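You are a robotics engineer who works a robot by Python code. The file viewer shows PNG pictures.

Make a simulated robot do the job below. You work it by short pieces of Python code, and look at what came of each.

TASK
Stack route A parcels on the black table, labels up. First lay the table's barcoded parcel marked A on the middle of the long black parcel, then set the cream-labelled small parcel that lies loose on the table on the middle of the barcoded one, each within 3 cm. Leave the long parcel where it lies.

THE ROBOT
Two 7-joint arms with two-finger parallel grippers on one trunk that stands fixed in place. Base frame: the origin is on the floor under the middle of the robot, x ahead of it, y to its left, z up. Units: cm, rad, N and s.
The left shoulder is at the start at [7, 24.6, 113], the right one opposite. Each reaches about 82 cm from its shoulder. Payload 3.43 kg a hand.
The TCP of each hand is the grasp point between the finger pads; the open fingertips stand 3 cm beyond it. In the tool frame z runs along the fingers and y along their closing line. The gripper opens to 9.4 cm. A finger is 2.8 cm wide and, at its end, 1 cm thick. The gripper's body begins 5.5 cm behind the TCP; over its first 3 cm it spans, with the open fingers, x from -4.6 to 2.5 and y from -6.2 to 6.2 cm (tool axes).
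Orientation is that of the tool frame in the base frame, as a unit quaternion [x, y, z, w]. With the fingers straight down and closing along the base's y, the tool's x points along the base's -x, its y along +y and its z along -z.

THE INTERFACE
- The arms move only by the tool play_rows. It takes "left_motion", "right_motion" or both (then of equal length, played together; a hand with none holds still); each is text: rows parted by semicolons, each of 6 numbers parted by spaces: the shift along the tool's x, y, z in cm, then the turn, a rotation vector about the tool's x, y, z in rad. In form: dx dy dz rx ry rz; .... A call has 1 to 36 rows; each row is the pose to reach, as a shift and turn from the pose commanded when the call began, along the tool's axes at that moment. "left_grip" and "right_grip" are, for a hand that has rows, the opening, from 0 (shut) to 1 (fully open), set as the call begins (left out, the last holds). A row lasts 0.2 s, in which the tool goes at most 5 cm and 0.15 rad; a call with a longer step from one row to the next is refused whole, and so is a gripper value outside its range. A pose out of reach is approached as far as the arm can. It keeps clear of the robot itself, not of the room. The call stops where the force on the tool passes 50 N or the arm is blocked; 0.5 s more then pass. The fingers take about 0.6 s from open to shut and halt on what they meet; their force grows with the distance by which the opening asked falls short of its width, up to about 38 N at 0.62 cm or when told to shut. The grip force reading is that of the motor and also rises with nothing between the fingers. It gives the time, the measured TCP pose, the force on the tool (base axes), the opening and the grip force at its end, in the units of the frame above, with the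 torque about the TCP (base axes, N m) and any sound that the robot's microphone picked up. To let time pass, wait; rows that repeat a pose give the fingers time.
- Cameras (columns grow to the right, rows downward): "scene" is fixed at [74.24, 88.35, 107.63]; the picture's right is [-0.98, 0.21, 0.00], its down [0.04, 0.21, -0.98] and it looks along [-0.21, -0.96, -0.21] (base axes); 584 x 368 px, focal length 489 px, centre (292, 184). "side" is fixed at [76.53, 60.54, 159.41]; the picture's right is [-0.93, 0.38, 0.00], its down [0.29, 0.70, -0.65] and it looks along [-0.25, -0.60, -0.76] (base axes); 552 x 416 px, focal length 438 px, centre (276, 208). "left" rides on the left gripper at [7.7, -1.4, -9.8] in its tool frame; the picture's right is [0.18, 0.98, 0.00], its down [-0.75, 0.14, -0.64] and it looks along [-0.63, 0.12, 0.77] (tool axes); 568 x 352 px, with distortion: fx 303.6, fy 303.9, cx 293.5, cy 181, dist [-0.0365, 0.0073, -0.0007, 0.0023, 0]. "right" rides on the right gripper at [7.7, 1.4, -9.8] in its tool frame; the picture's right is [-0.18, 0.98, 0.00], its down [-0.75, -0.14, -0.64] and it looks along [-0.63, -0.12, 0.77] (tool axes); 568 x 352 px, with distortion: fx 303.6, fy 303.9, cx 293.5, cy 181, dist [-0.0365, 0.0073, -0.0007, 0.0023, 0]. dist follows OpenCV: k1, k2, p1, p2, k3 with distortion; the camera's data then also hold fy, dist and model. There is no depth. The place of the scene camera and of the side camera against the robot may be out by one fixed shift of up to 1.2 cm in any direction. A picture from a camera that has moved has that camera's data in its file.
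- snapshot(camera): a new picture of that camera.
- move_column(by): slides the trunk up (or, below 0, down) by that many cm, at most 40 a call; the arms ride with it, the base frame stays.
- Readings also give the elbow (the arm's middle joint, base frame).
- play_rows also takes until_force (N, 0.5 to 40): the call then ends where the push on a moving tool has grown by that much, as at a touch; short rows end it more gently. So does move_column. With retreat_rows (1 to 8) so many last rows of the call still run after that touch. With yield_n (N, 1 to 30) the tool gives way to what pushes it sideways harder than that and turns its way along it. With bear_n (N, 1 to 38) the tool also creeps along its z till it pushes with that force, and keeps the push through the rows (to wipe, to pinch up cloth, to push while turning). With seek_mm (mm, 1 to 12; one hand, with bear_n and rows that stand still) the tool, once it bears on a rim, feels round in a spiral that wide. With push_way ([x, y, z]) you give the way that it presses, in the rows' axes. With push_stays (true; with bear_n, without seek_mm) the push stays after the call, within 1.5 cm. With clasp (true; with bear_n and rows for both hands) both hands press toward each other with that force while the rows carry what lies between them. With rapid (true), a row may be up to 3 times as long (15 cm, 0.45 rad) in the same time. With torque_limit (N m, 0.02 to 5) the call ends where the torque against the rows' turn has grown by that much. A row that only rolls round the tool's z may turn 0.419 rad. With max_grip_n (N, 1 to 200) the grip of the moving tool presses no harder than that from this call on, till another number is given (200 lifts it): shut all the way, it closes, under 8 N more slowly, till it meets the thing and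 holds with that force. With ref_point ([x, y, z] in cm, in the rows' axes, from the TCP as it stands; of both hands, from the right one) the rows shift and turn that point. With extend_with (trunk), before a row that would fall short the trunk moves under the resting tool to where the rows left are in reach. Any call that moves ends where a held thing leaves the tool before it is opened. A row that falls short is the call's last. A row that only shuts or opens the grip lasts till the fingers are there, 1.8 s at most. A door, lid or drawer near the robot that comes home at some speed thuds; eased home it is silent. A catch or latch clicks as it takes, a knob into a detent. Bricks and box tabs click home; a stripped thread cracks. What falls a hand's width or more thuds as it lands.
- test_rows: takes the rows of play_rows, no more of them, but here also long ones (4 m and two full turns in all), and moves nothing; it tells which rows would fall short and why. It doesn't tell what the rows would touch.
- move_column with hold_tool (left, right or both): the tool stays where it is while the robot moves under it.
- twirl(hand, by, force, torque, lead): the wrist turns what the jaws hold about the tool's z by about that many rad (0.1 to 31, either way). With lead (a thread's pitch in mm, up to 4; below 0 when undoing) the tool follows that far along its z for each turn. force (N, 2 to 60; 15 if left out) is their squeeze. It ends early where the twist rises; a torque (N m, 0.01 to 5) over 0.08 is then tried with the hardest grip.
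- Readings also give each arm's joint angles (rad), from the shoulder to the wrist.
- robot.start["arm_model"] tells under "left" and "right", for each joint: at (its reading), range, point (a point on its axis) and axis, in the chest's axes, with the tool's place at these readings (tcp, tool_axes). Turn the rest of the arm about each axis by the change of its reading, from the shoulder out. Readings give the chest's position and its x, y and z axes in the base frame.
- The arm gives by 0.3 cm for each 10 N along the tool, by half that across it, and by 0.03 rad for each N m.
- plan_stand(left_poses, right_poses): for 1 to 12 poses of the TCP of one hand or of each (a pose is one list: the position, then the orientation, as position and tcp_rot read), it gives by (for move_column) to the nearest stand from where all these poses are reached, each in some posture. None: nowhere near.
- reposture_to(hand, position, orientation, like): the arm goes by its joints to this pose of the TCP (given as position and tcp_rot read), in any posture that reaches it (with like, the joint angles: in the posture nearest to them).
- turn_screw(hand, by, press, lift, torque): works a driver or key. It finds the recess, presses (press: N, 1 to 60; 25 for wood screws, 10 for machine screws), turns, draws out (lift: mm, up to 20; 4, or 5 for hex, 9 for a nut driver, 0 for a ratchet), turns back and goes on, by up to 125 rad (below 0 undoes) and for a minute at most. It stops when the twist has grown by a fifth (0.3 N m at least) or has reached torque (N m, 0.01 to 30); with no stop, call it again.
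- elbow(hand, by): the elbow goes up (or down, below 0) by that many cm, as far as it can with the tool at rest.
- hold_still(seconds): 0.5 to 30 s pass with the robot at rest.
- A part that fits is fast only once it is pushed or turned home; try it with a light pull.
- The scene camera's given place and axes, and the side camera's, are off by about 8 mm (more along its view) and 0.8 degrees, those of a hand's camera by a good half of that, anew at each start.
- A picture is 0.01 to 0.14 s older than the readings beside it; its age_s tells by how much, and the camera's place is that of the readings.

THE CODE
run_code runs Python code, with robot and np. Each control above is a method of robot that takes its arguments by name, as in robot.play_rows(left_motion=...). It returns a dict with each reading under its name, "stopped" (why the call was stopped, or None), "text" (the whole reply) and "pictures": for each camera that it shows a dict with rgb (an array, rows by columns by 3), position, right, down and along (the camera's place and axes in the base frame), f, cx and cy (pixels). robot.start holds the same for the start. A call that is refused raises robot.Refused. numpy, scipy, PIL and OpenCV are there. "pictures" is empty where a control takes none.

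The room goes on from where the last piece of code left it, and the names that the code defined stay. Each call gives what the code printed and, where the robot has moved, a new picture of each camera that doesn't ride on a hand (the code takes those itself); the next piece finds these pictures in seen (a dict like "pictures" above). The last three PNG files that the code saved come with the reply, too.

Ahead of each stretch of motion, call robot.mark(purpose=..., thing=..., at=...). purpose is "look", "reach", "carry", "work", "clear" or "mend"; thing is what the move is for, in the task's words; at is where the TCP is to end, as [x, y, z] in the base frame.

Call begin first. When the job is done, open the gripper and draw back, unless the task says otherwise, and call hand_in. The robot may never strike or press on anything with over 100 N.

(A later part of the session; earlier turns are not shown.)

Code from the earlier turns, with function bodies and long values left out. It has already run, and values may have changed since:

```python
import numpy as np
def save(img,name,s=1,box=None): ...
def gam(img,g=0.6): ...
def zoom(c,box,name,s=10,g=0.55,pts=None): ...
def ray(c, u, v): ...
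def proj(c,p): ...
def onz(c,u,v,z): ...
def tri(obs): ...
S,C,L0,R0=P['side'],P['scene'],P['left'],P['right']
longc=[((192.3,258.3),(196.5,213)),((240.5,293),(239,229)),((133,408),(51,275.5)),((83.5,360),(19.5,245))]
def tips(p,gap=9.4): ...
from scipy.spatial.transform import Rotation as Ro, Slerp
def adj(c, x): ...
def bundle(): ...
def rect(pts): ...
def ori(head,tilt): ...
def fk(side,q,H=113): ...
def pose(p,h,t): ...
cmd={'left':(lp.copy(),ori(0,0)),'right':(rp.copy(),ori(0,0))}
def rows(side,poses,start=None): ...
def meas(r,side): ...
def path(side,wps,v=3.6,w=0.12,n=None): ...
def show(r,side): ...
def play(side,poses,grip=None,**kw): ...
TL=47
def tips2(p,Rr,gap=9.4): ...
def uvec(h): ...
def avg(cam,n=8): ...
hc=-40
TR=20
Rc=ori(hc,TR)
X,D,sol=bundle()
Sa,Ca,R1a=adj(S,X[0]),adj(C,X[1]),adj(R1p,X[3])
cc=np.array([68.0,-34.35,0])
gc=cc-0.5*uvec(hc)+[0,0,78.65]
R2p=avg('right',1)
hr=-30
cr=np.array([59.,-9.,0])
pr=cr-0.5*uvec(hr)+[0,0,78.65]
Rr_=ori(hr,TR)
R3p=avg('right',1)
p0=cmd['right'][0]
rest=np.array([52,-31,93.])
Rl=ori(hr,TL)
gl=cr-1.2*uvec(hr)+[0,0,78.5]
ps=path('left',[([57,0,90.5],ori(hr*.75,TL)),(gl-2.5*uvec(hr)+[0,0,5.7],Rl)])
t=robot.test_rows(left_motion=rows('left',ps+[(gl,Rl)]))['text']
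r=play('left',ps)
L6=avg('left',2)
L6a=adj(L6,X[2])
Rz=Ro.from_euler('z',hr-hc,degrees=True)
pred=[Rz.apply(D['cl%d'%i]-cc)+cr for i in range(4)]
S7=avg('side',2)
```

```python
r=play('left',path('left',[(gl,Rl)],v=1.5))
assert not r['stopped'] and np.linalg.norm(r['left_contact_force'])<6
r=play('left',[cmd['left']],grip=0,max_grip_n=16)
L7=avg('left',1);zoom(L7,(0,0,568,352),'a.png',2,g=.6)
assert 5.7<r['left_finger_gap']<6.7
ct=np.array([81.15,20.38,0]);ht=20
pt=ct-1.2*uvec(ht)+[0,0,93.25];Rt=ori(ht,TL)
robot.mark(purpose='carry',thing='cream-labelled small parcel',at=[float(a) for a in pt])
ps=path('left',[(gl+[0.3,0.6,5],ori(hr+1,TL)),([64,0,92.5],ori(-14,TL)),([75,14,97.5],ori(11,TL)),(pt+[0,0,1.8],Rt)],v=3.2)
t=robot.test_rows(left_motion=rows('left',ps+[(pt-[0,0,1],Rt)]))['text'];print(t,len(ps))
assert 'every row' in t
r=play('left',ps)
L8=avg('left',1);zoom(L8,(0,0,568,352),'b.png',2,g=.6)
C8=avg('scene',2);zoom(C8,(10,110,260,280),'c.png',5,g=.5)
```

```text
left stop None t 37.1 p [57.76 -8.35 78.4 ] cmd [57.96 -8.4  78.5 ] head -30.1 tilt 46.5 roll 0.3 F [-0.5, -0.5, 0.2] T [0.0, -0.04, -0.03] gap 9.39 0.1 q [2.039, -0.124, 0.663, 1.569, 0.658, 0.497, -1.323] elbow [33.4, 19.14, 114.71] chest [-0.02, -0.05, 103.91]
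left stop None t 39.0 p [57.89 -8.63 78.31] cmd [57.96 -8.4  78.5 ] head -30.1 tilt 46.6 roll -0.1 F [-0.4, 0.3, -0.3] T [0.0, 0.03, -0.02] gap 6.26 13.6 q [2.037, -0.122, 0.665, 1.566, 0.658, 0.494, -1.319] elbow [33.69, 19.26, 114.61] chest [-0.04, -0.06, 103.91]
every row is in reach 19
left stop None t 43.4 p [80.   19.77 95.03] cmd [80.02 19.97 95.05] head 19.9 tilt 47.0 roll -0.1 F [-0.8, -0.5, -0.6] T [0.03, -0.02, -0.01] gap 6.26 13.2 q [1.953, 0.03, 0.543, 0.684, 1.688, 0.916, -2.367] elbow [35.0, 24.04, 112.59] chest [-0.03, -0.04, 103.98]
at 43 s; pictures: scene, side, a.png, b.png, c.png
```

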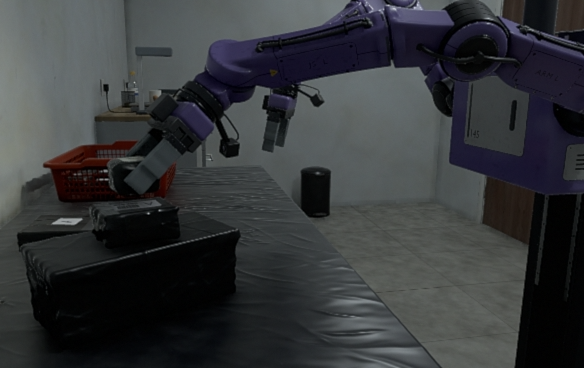

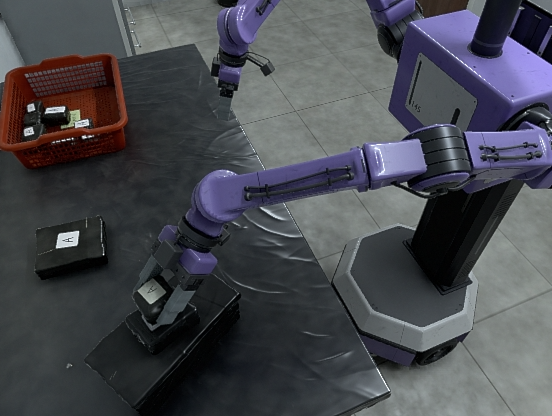

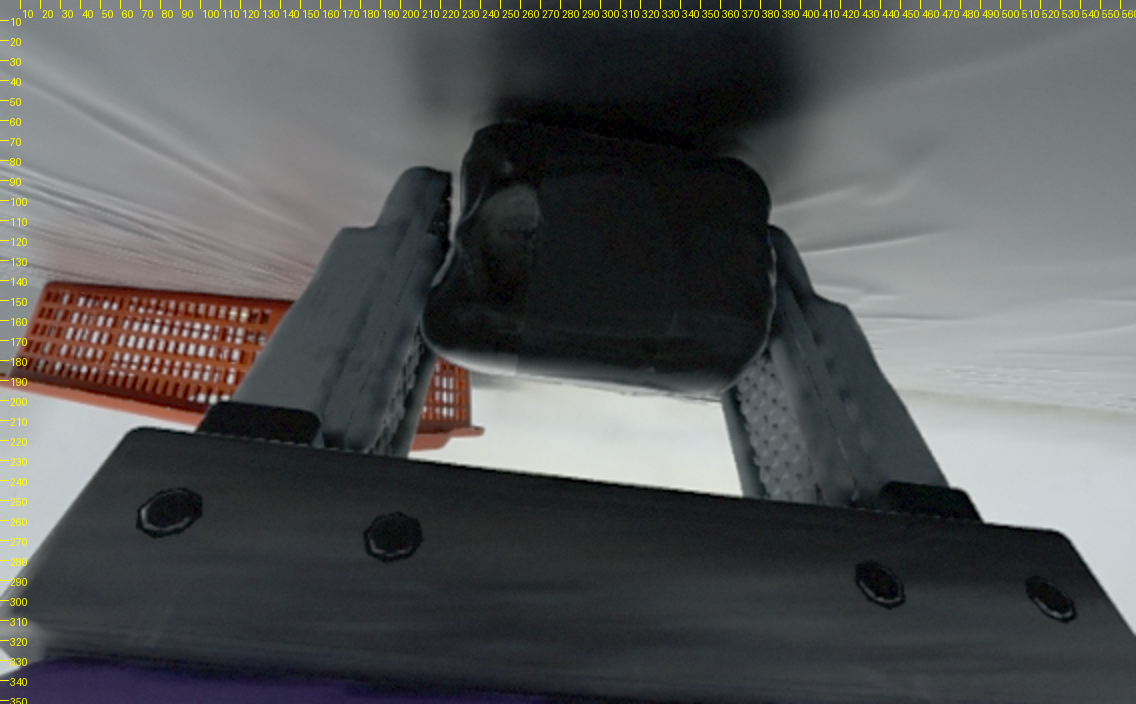

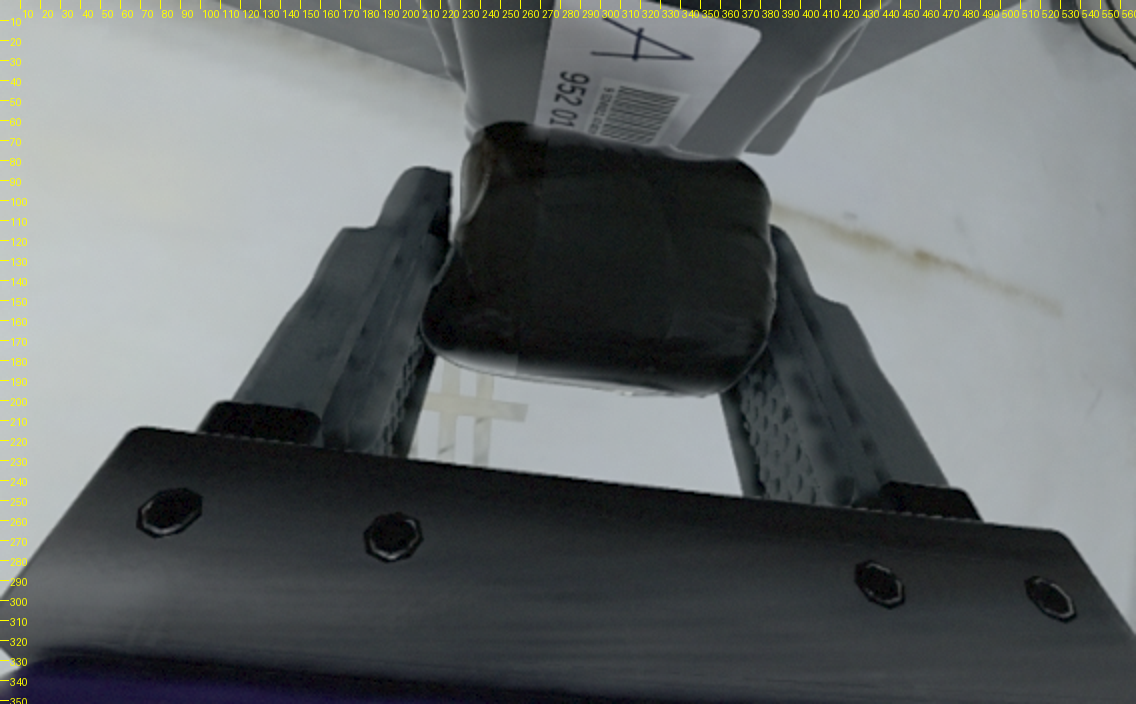

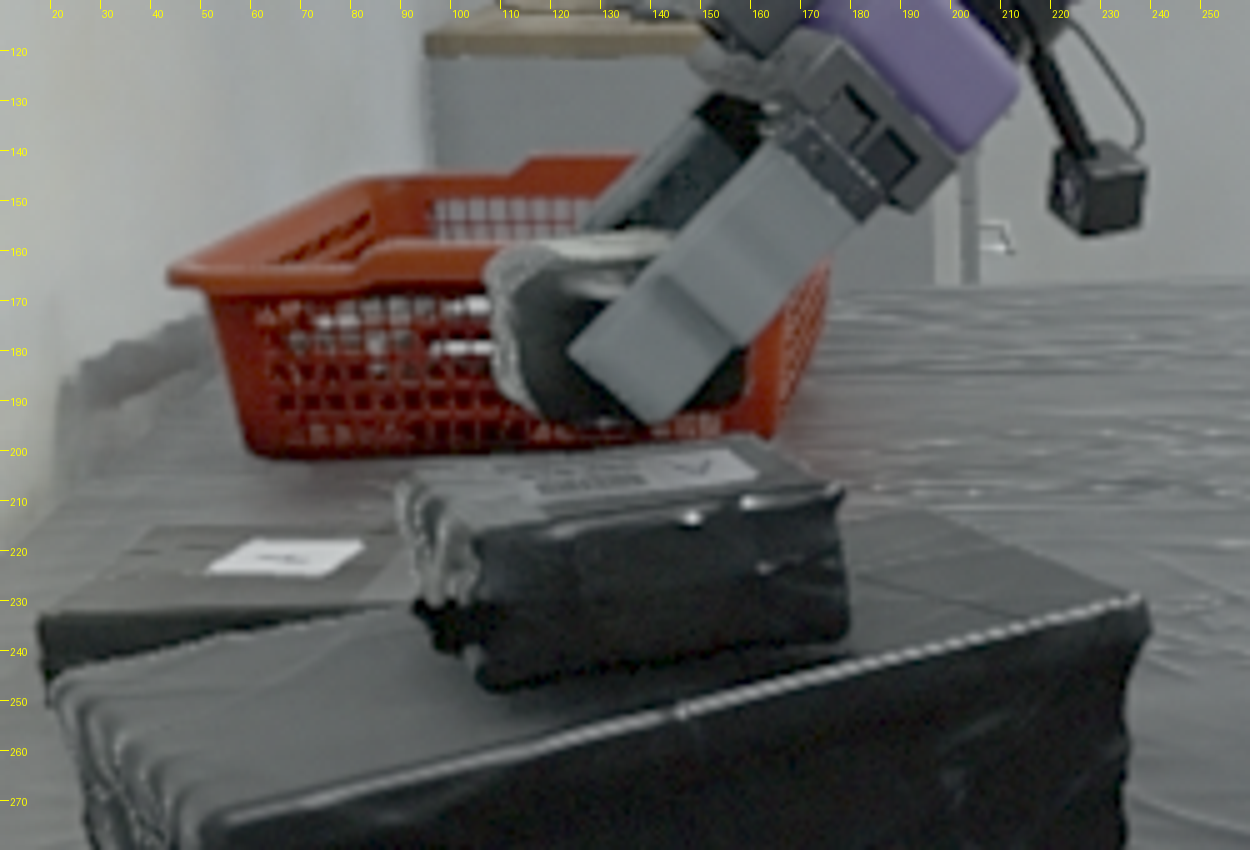

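```python
p0=cmd['left'][0]
r=play('left',[(p0-[0,0,d],Rt) for d in (0.4,0.8,1.15,1.45,1.7,1.9,2.1,2.3,2.5,2.7)],until_force=3.0)
L9=avg('left',1);zoom(L9,(0,0,568,352),'b.png',2,g=.6)
C9=avg('scene',2);zoom(C9,(10,110,260,280),'c.png',5,g=.5)
```

```text
left stop stopped in row 9 (left hand): the force on the tool changed by as much as was asked; the commanded pose now lies on the row's line, as far along as the tool got t 45.8 p [80.01 19.85 93.11] cmd [80.01 19.85 93.11] head 20.0 tilt 47.0 roll -0.0 F [-0.1, 0.0, 1.2] T [-0.02, 0.01, 0.0] gap 6.26 13.6 q [1.93, 0.035, 0.534, 0.702, 1.667, 0.881, -2.318] elbow [35.0, 24.26, 111.82] chest [-0.04, -0.04, 103.98]
at 46 s; pictures: scene, side, b.png, c.png
```

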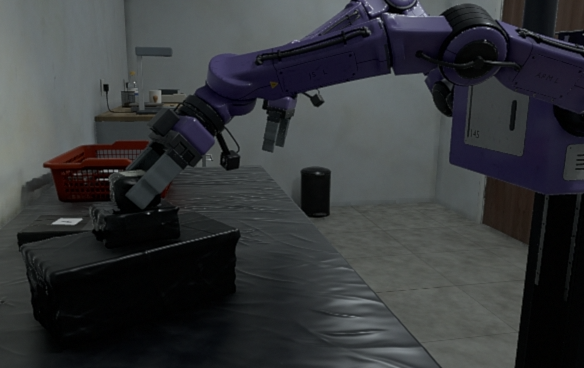

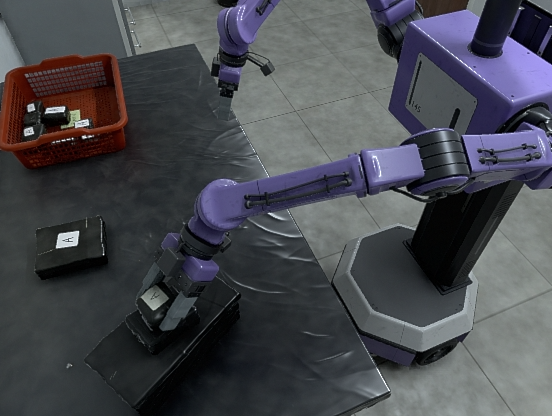

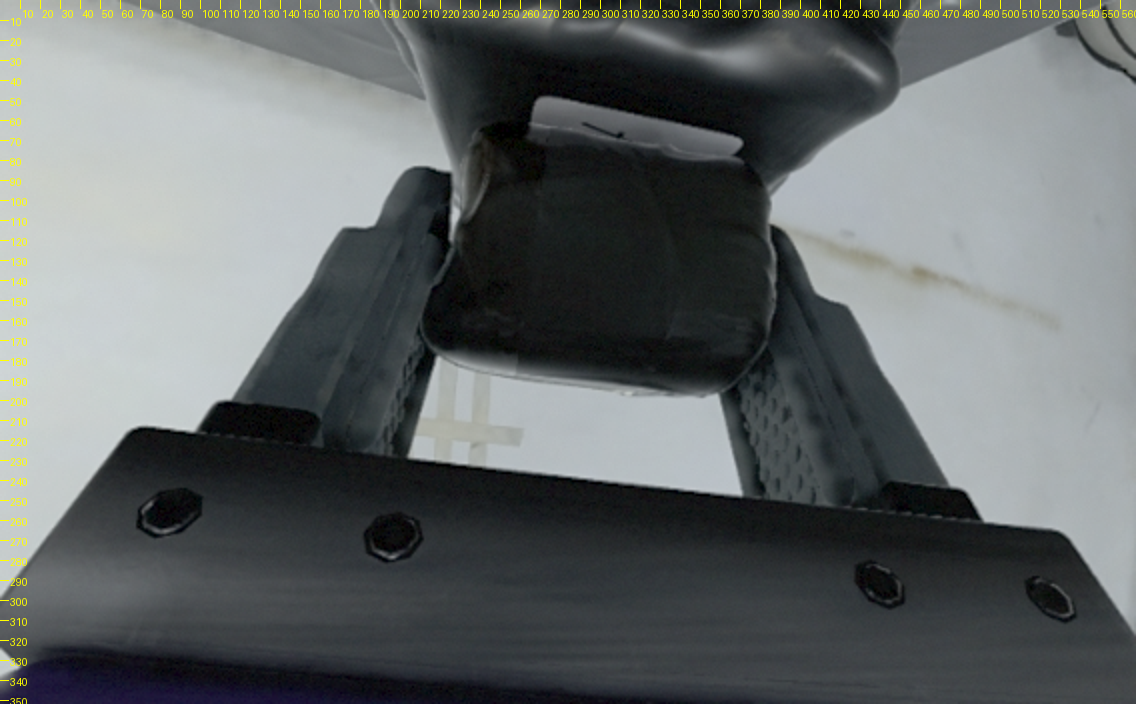

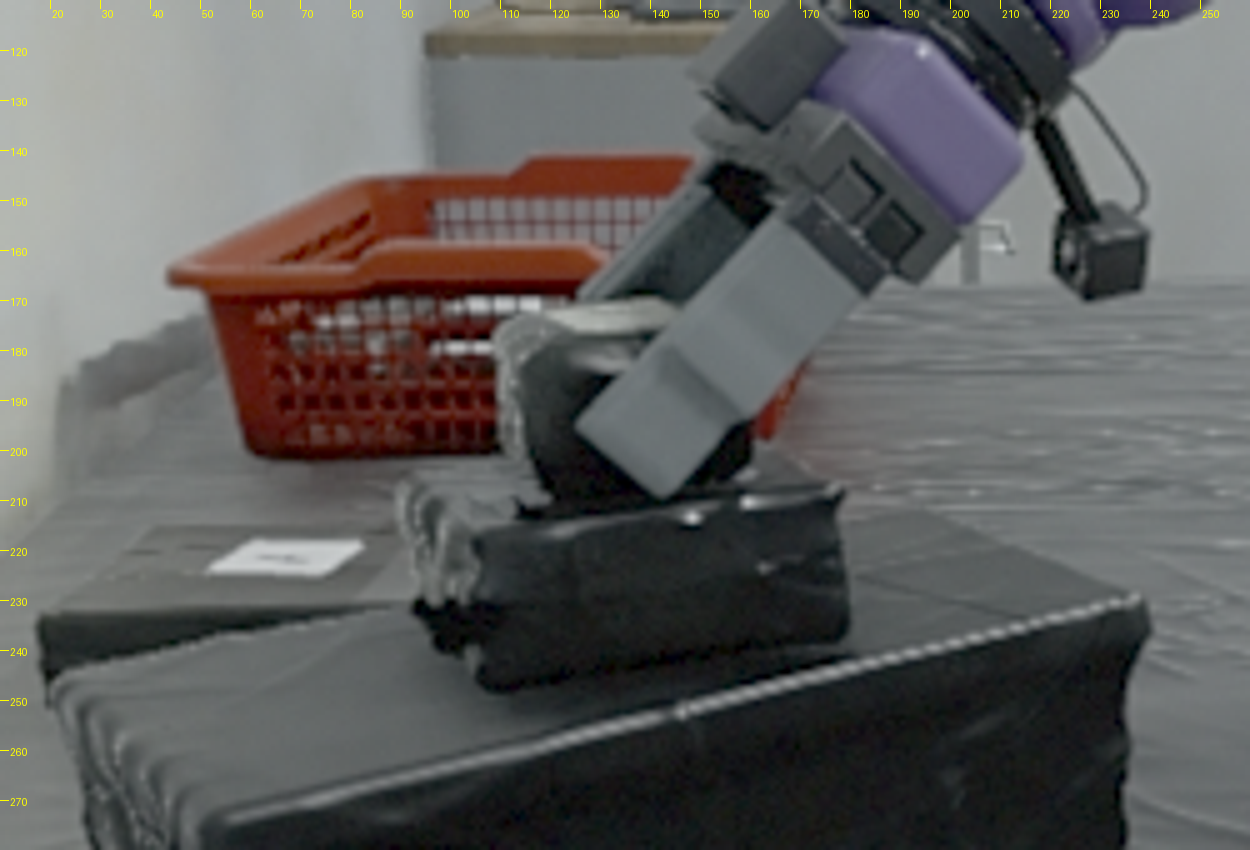

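```python
p0=cmd['left'][0];cmd['left']=(p0,Rt)
end=np.array([60,19,103.])
robot.mark(purpose='clear',thing='cream-labelled small parcel',at=[float(a) for a in end])
ps=path('left',[(p0-3.5*uvec(ht)+[0,0,4],Rt),(p0-8*uvec(ht)+[0,0,7],ori(ht-2,TL)),(end,ori(10,TL-5))],v=2.8)
t=robot.test_rows(left_motion=rows('left',ps))['text'];print(t,len(ps))
assert 'every row' in t
r=play('left',[cmd['left']],grip=1)
assert r['left_finger_gap']>8.5
r=play('left',ps)
SA=avg('side',3);CA=avg('scene',3)
zoom(SA,(100,255,220,370),'a.png',9)
zoom(CA,(70,150,200,260),'b.png',9,g=.5)
d=np.abs(SA['rgb']-S['rgb']).mean(2);save(np.clip(d*6,0,255),'c.png',2)
```

```text
every row is in reach 11
left stop None t 46.3 p [80.03 19.85 93.08] cmd [80.01 19.85 93.11] head 20.0 tilt 47.0 roll -0.0 F [-0.5, -0.3, -0.3] T [-0.02, -0.01, 0.02] gap 9.33 0.0 q [1.93, 0.033, 0.534, 0.7, 1.667, 0.883, -2.318] elbow [35.0, 24.26, 111.82] chest [-0.03, -0.04, 103.98]
left stop None t 49.0 p [ 59.86  19.05 103.01] cmd [ 60.  19. 103.] head 10.2 tilt 42.0 roll 0.1 F [-0.2, -0.2, -0.3] T [0.02, 0.02, -0.06] gap 9.33 0.1 q [2.726, 0.37, 0.508, 1.819, 1.587, 0.883, -2.122] elbow [20.57, 33.82, 127.94] chest [-0.06, -0.01, 103.93]
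at 49 s; pictures: scene, side, a.png, b.png, c.png
```

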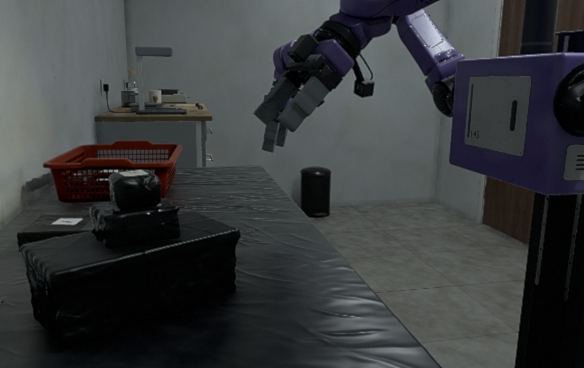

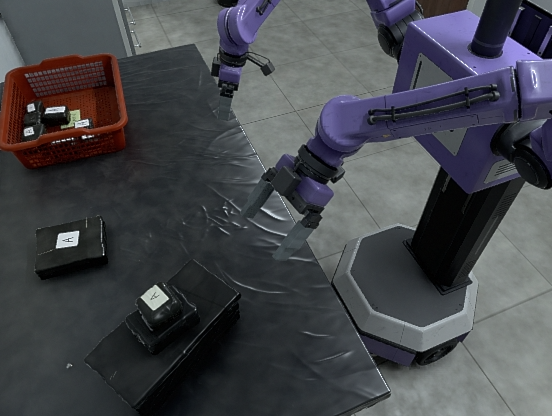

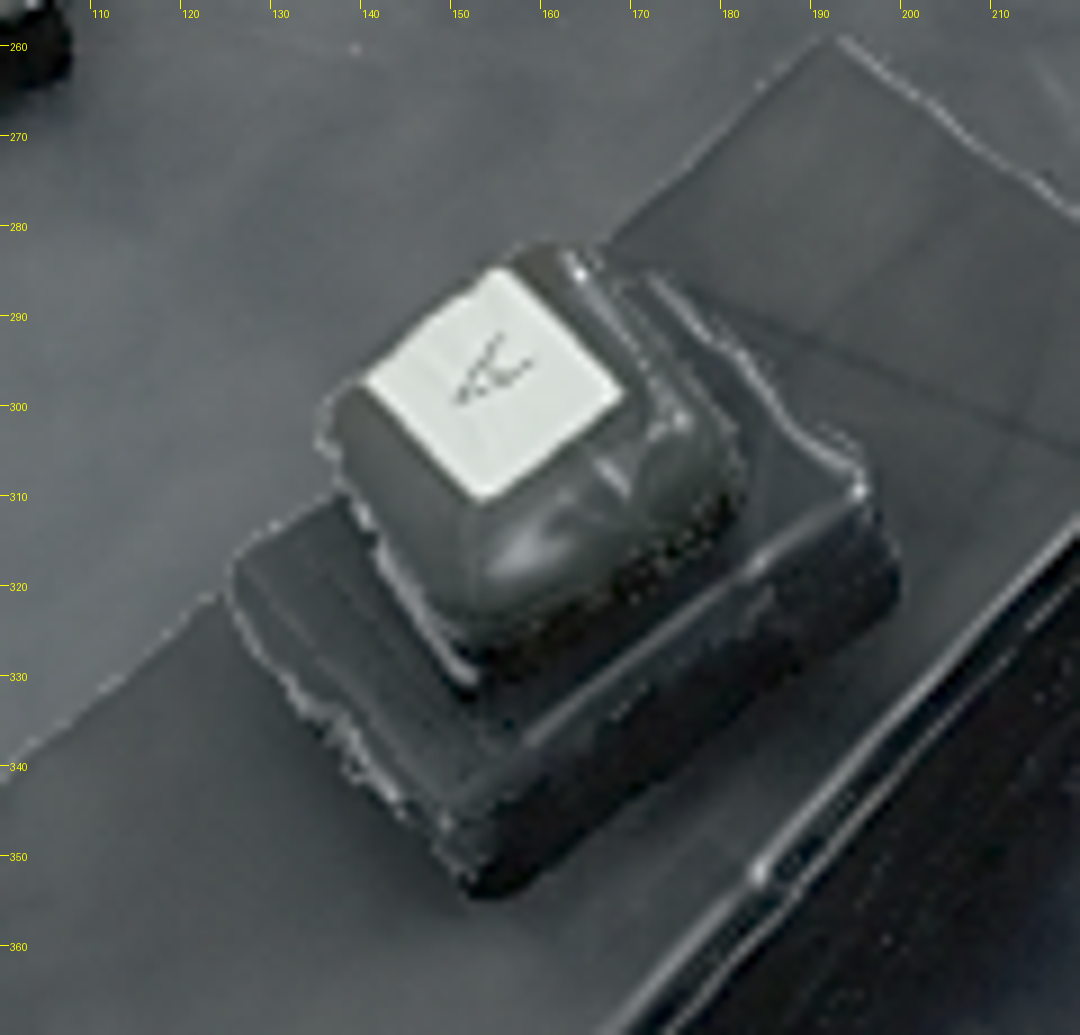

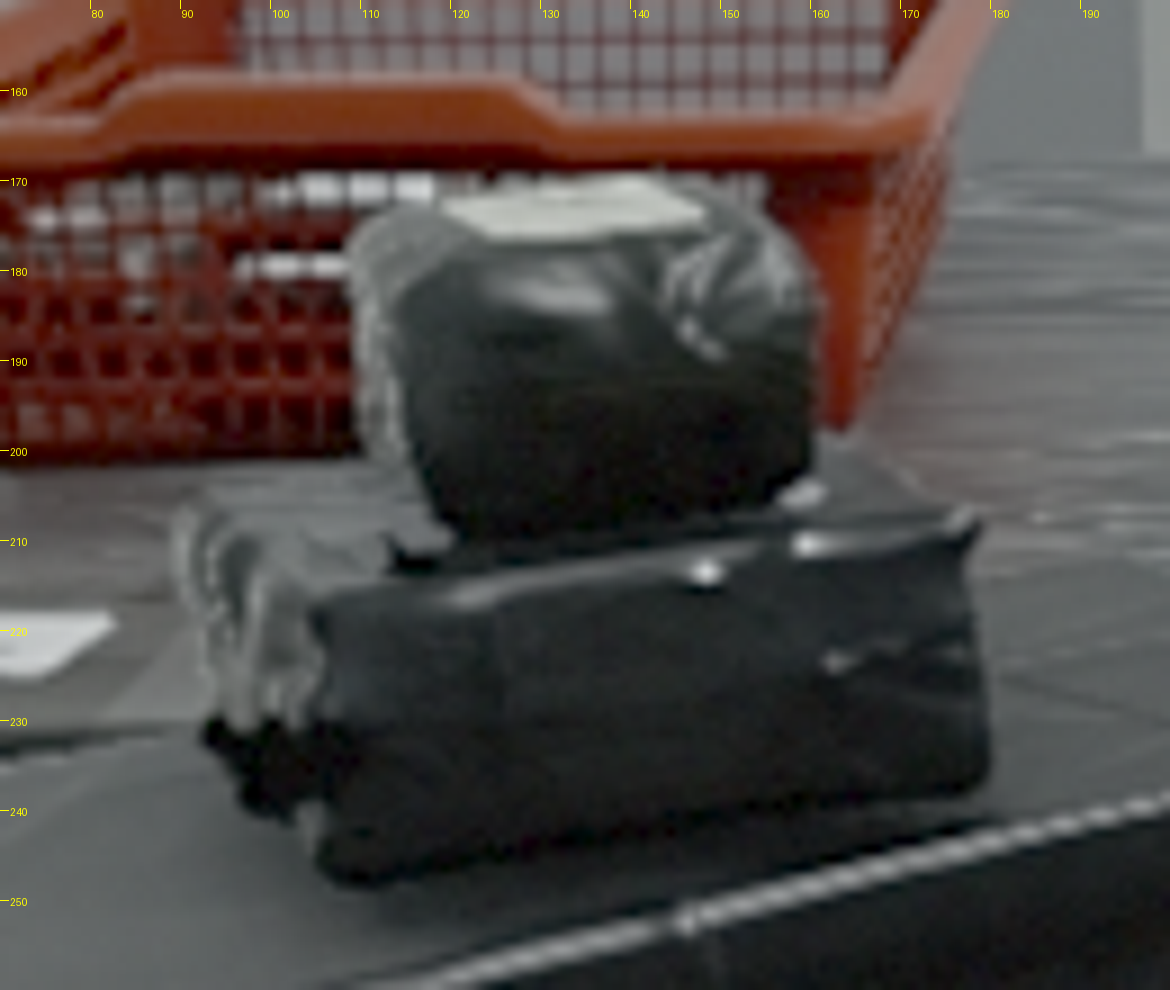

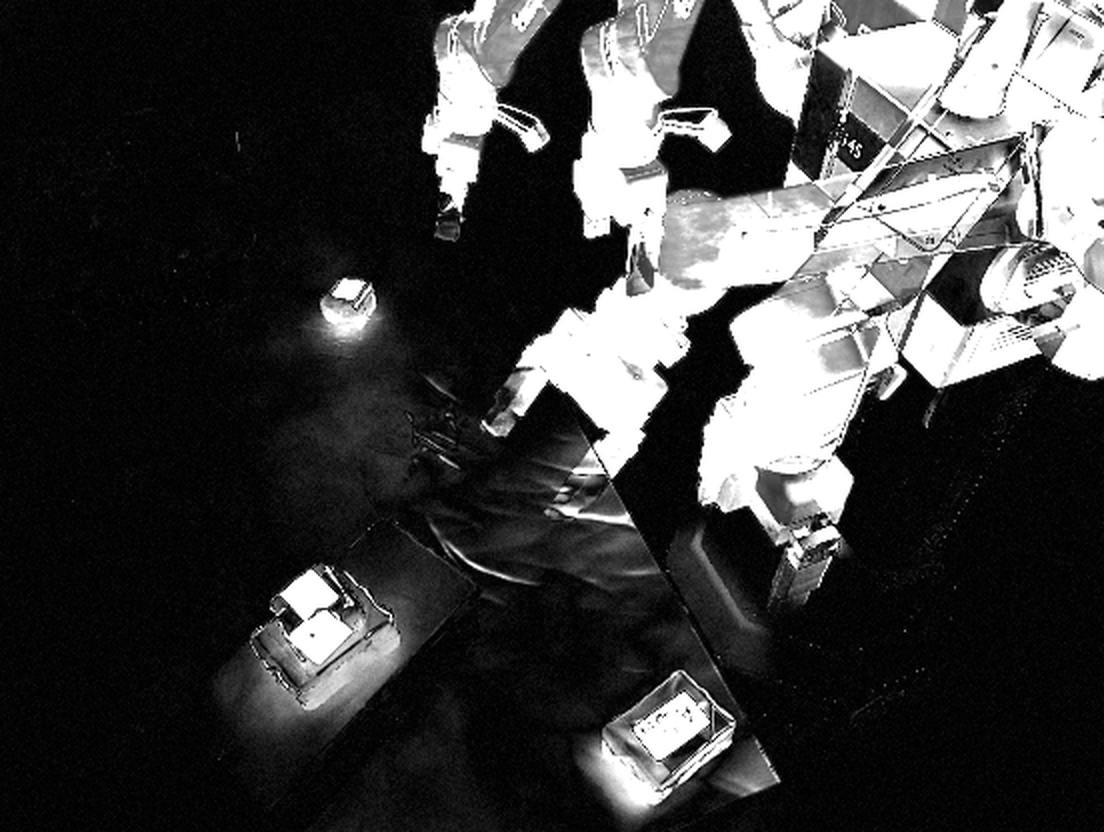

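```python
q=[tri([(Sa,*s),(Ca,*c)])[0] for s,c in [((155.5,284.3),(141.5,169.5)),((169.7,299),(149,174)),((153.5,311),(124,177)),((140,297),(118.5,172.5))]]
zt=np.mean(q,0)[2];print(np.array(q))
a=np.mean([onz(Sa,*p,zt-.9) for p in [(162,279.5),(182,305),(152,325),(133,300)]],0)
b=np.mean([onz(Sa,*p,89.25) for p in [(171.5,284),(197.5,309),(150,346),(124,317.5)]],0)
c_=np.mean([onz(Sa,*s,85.05) for s,c in longc],0)
print(a,b,c_,np.linalg.norm((a-b)[:2]),np.linalg.norm((b-c_)[:2]))
```

```text
[[80.41 17.51 94.09]
 [78.98 21.18 94.1 ]
 [81.99 22.3  94.  ]
 [83.32 18.89 94.01]]
[81.06 20.35 93.15] [81.19 20.34 89.25] [81.12 20.37 85.05] 0.13462305330099003 0.0746428582621963
at 49 s; pictures: none, as the robot has not moved
```

Request:
hand_in()

```text
Handed in.
```

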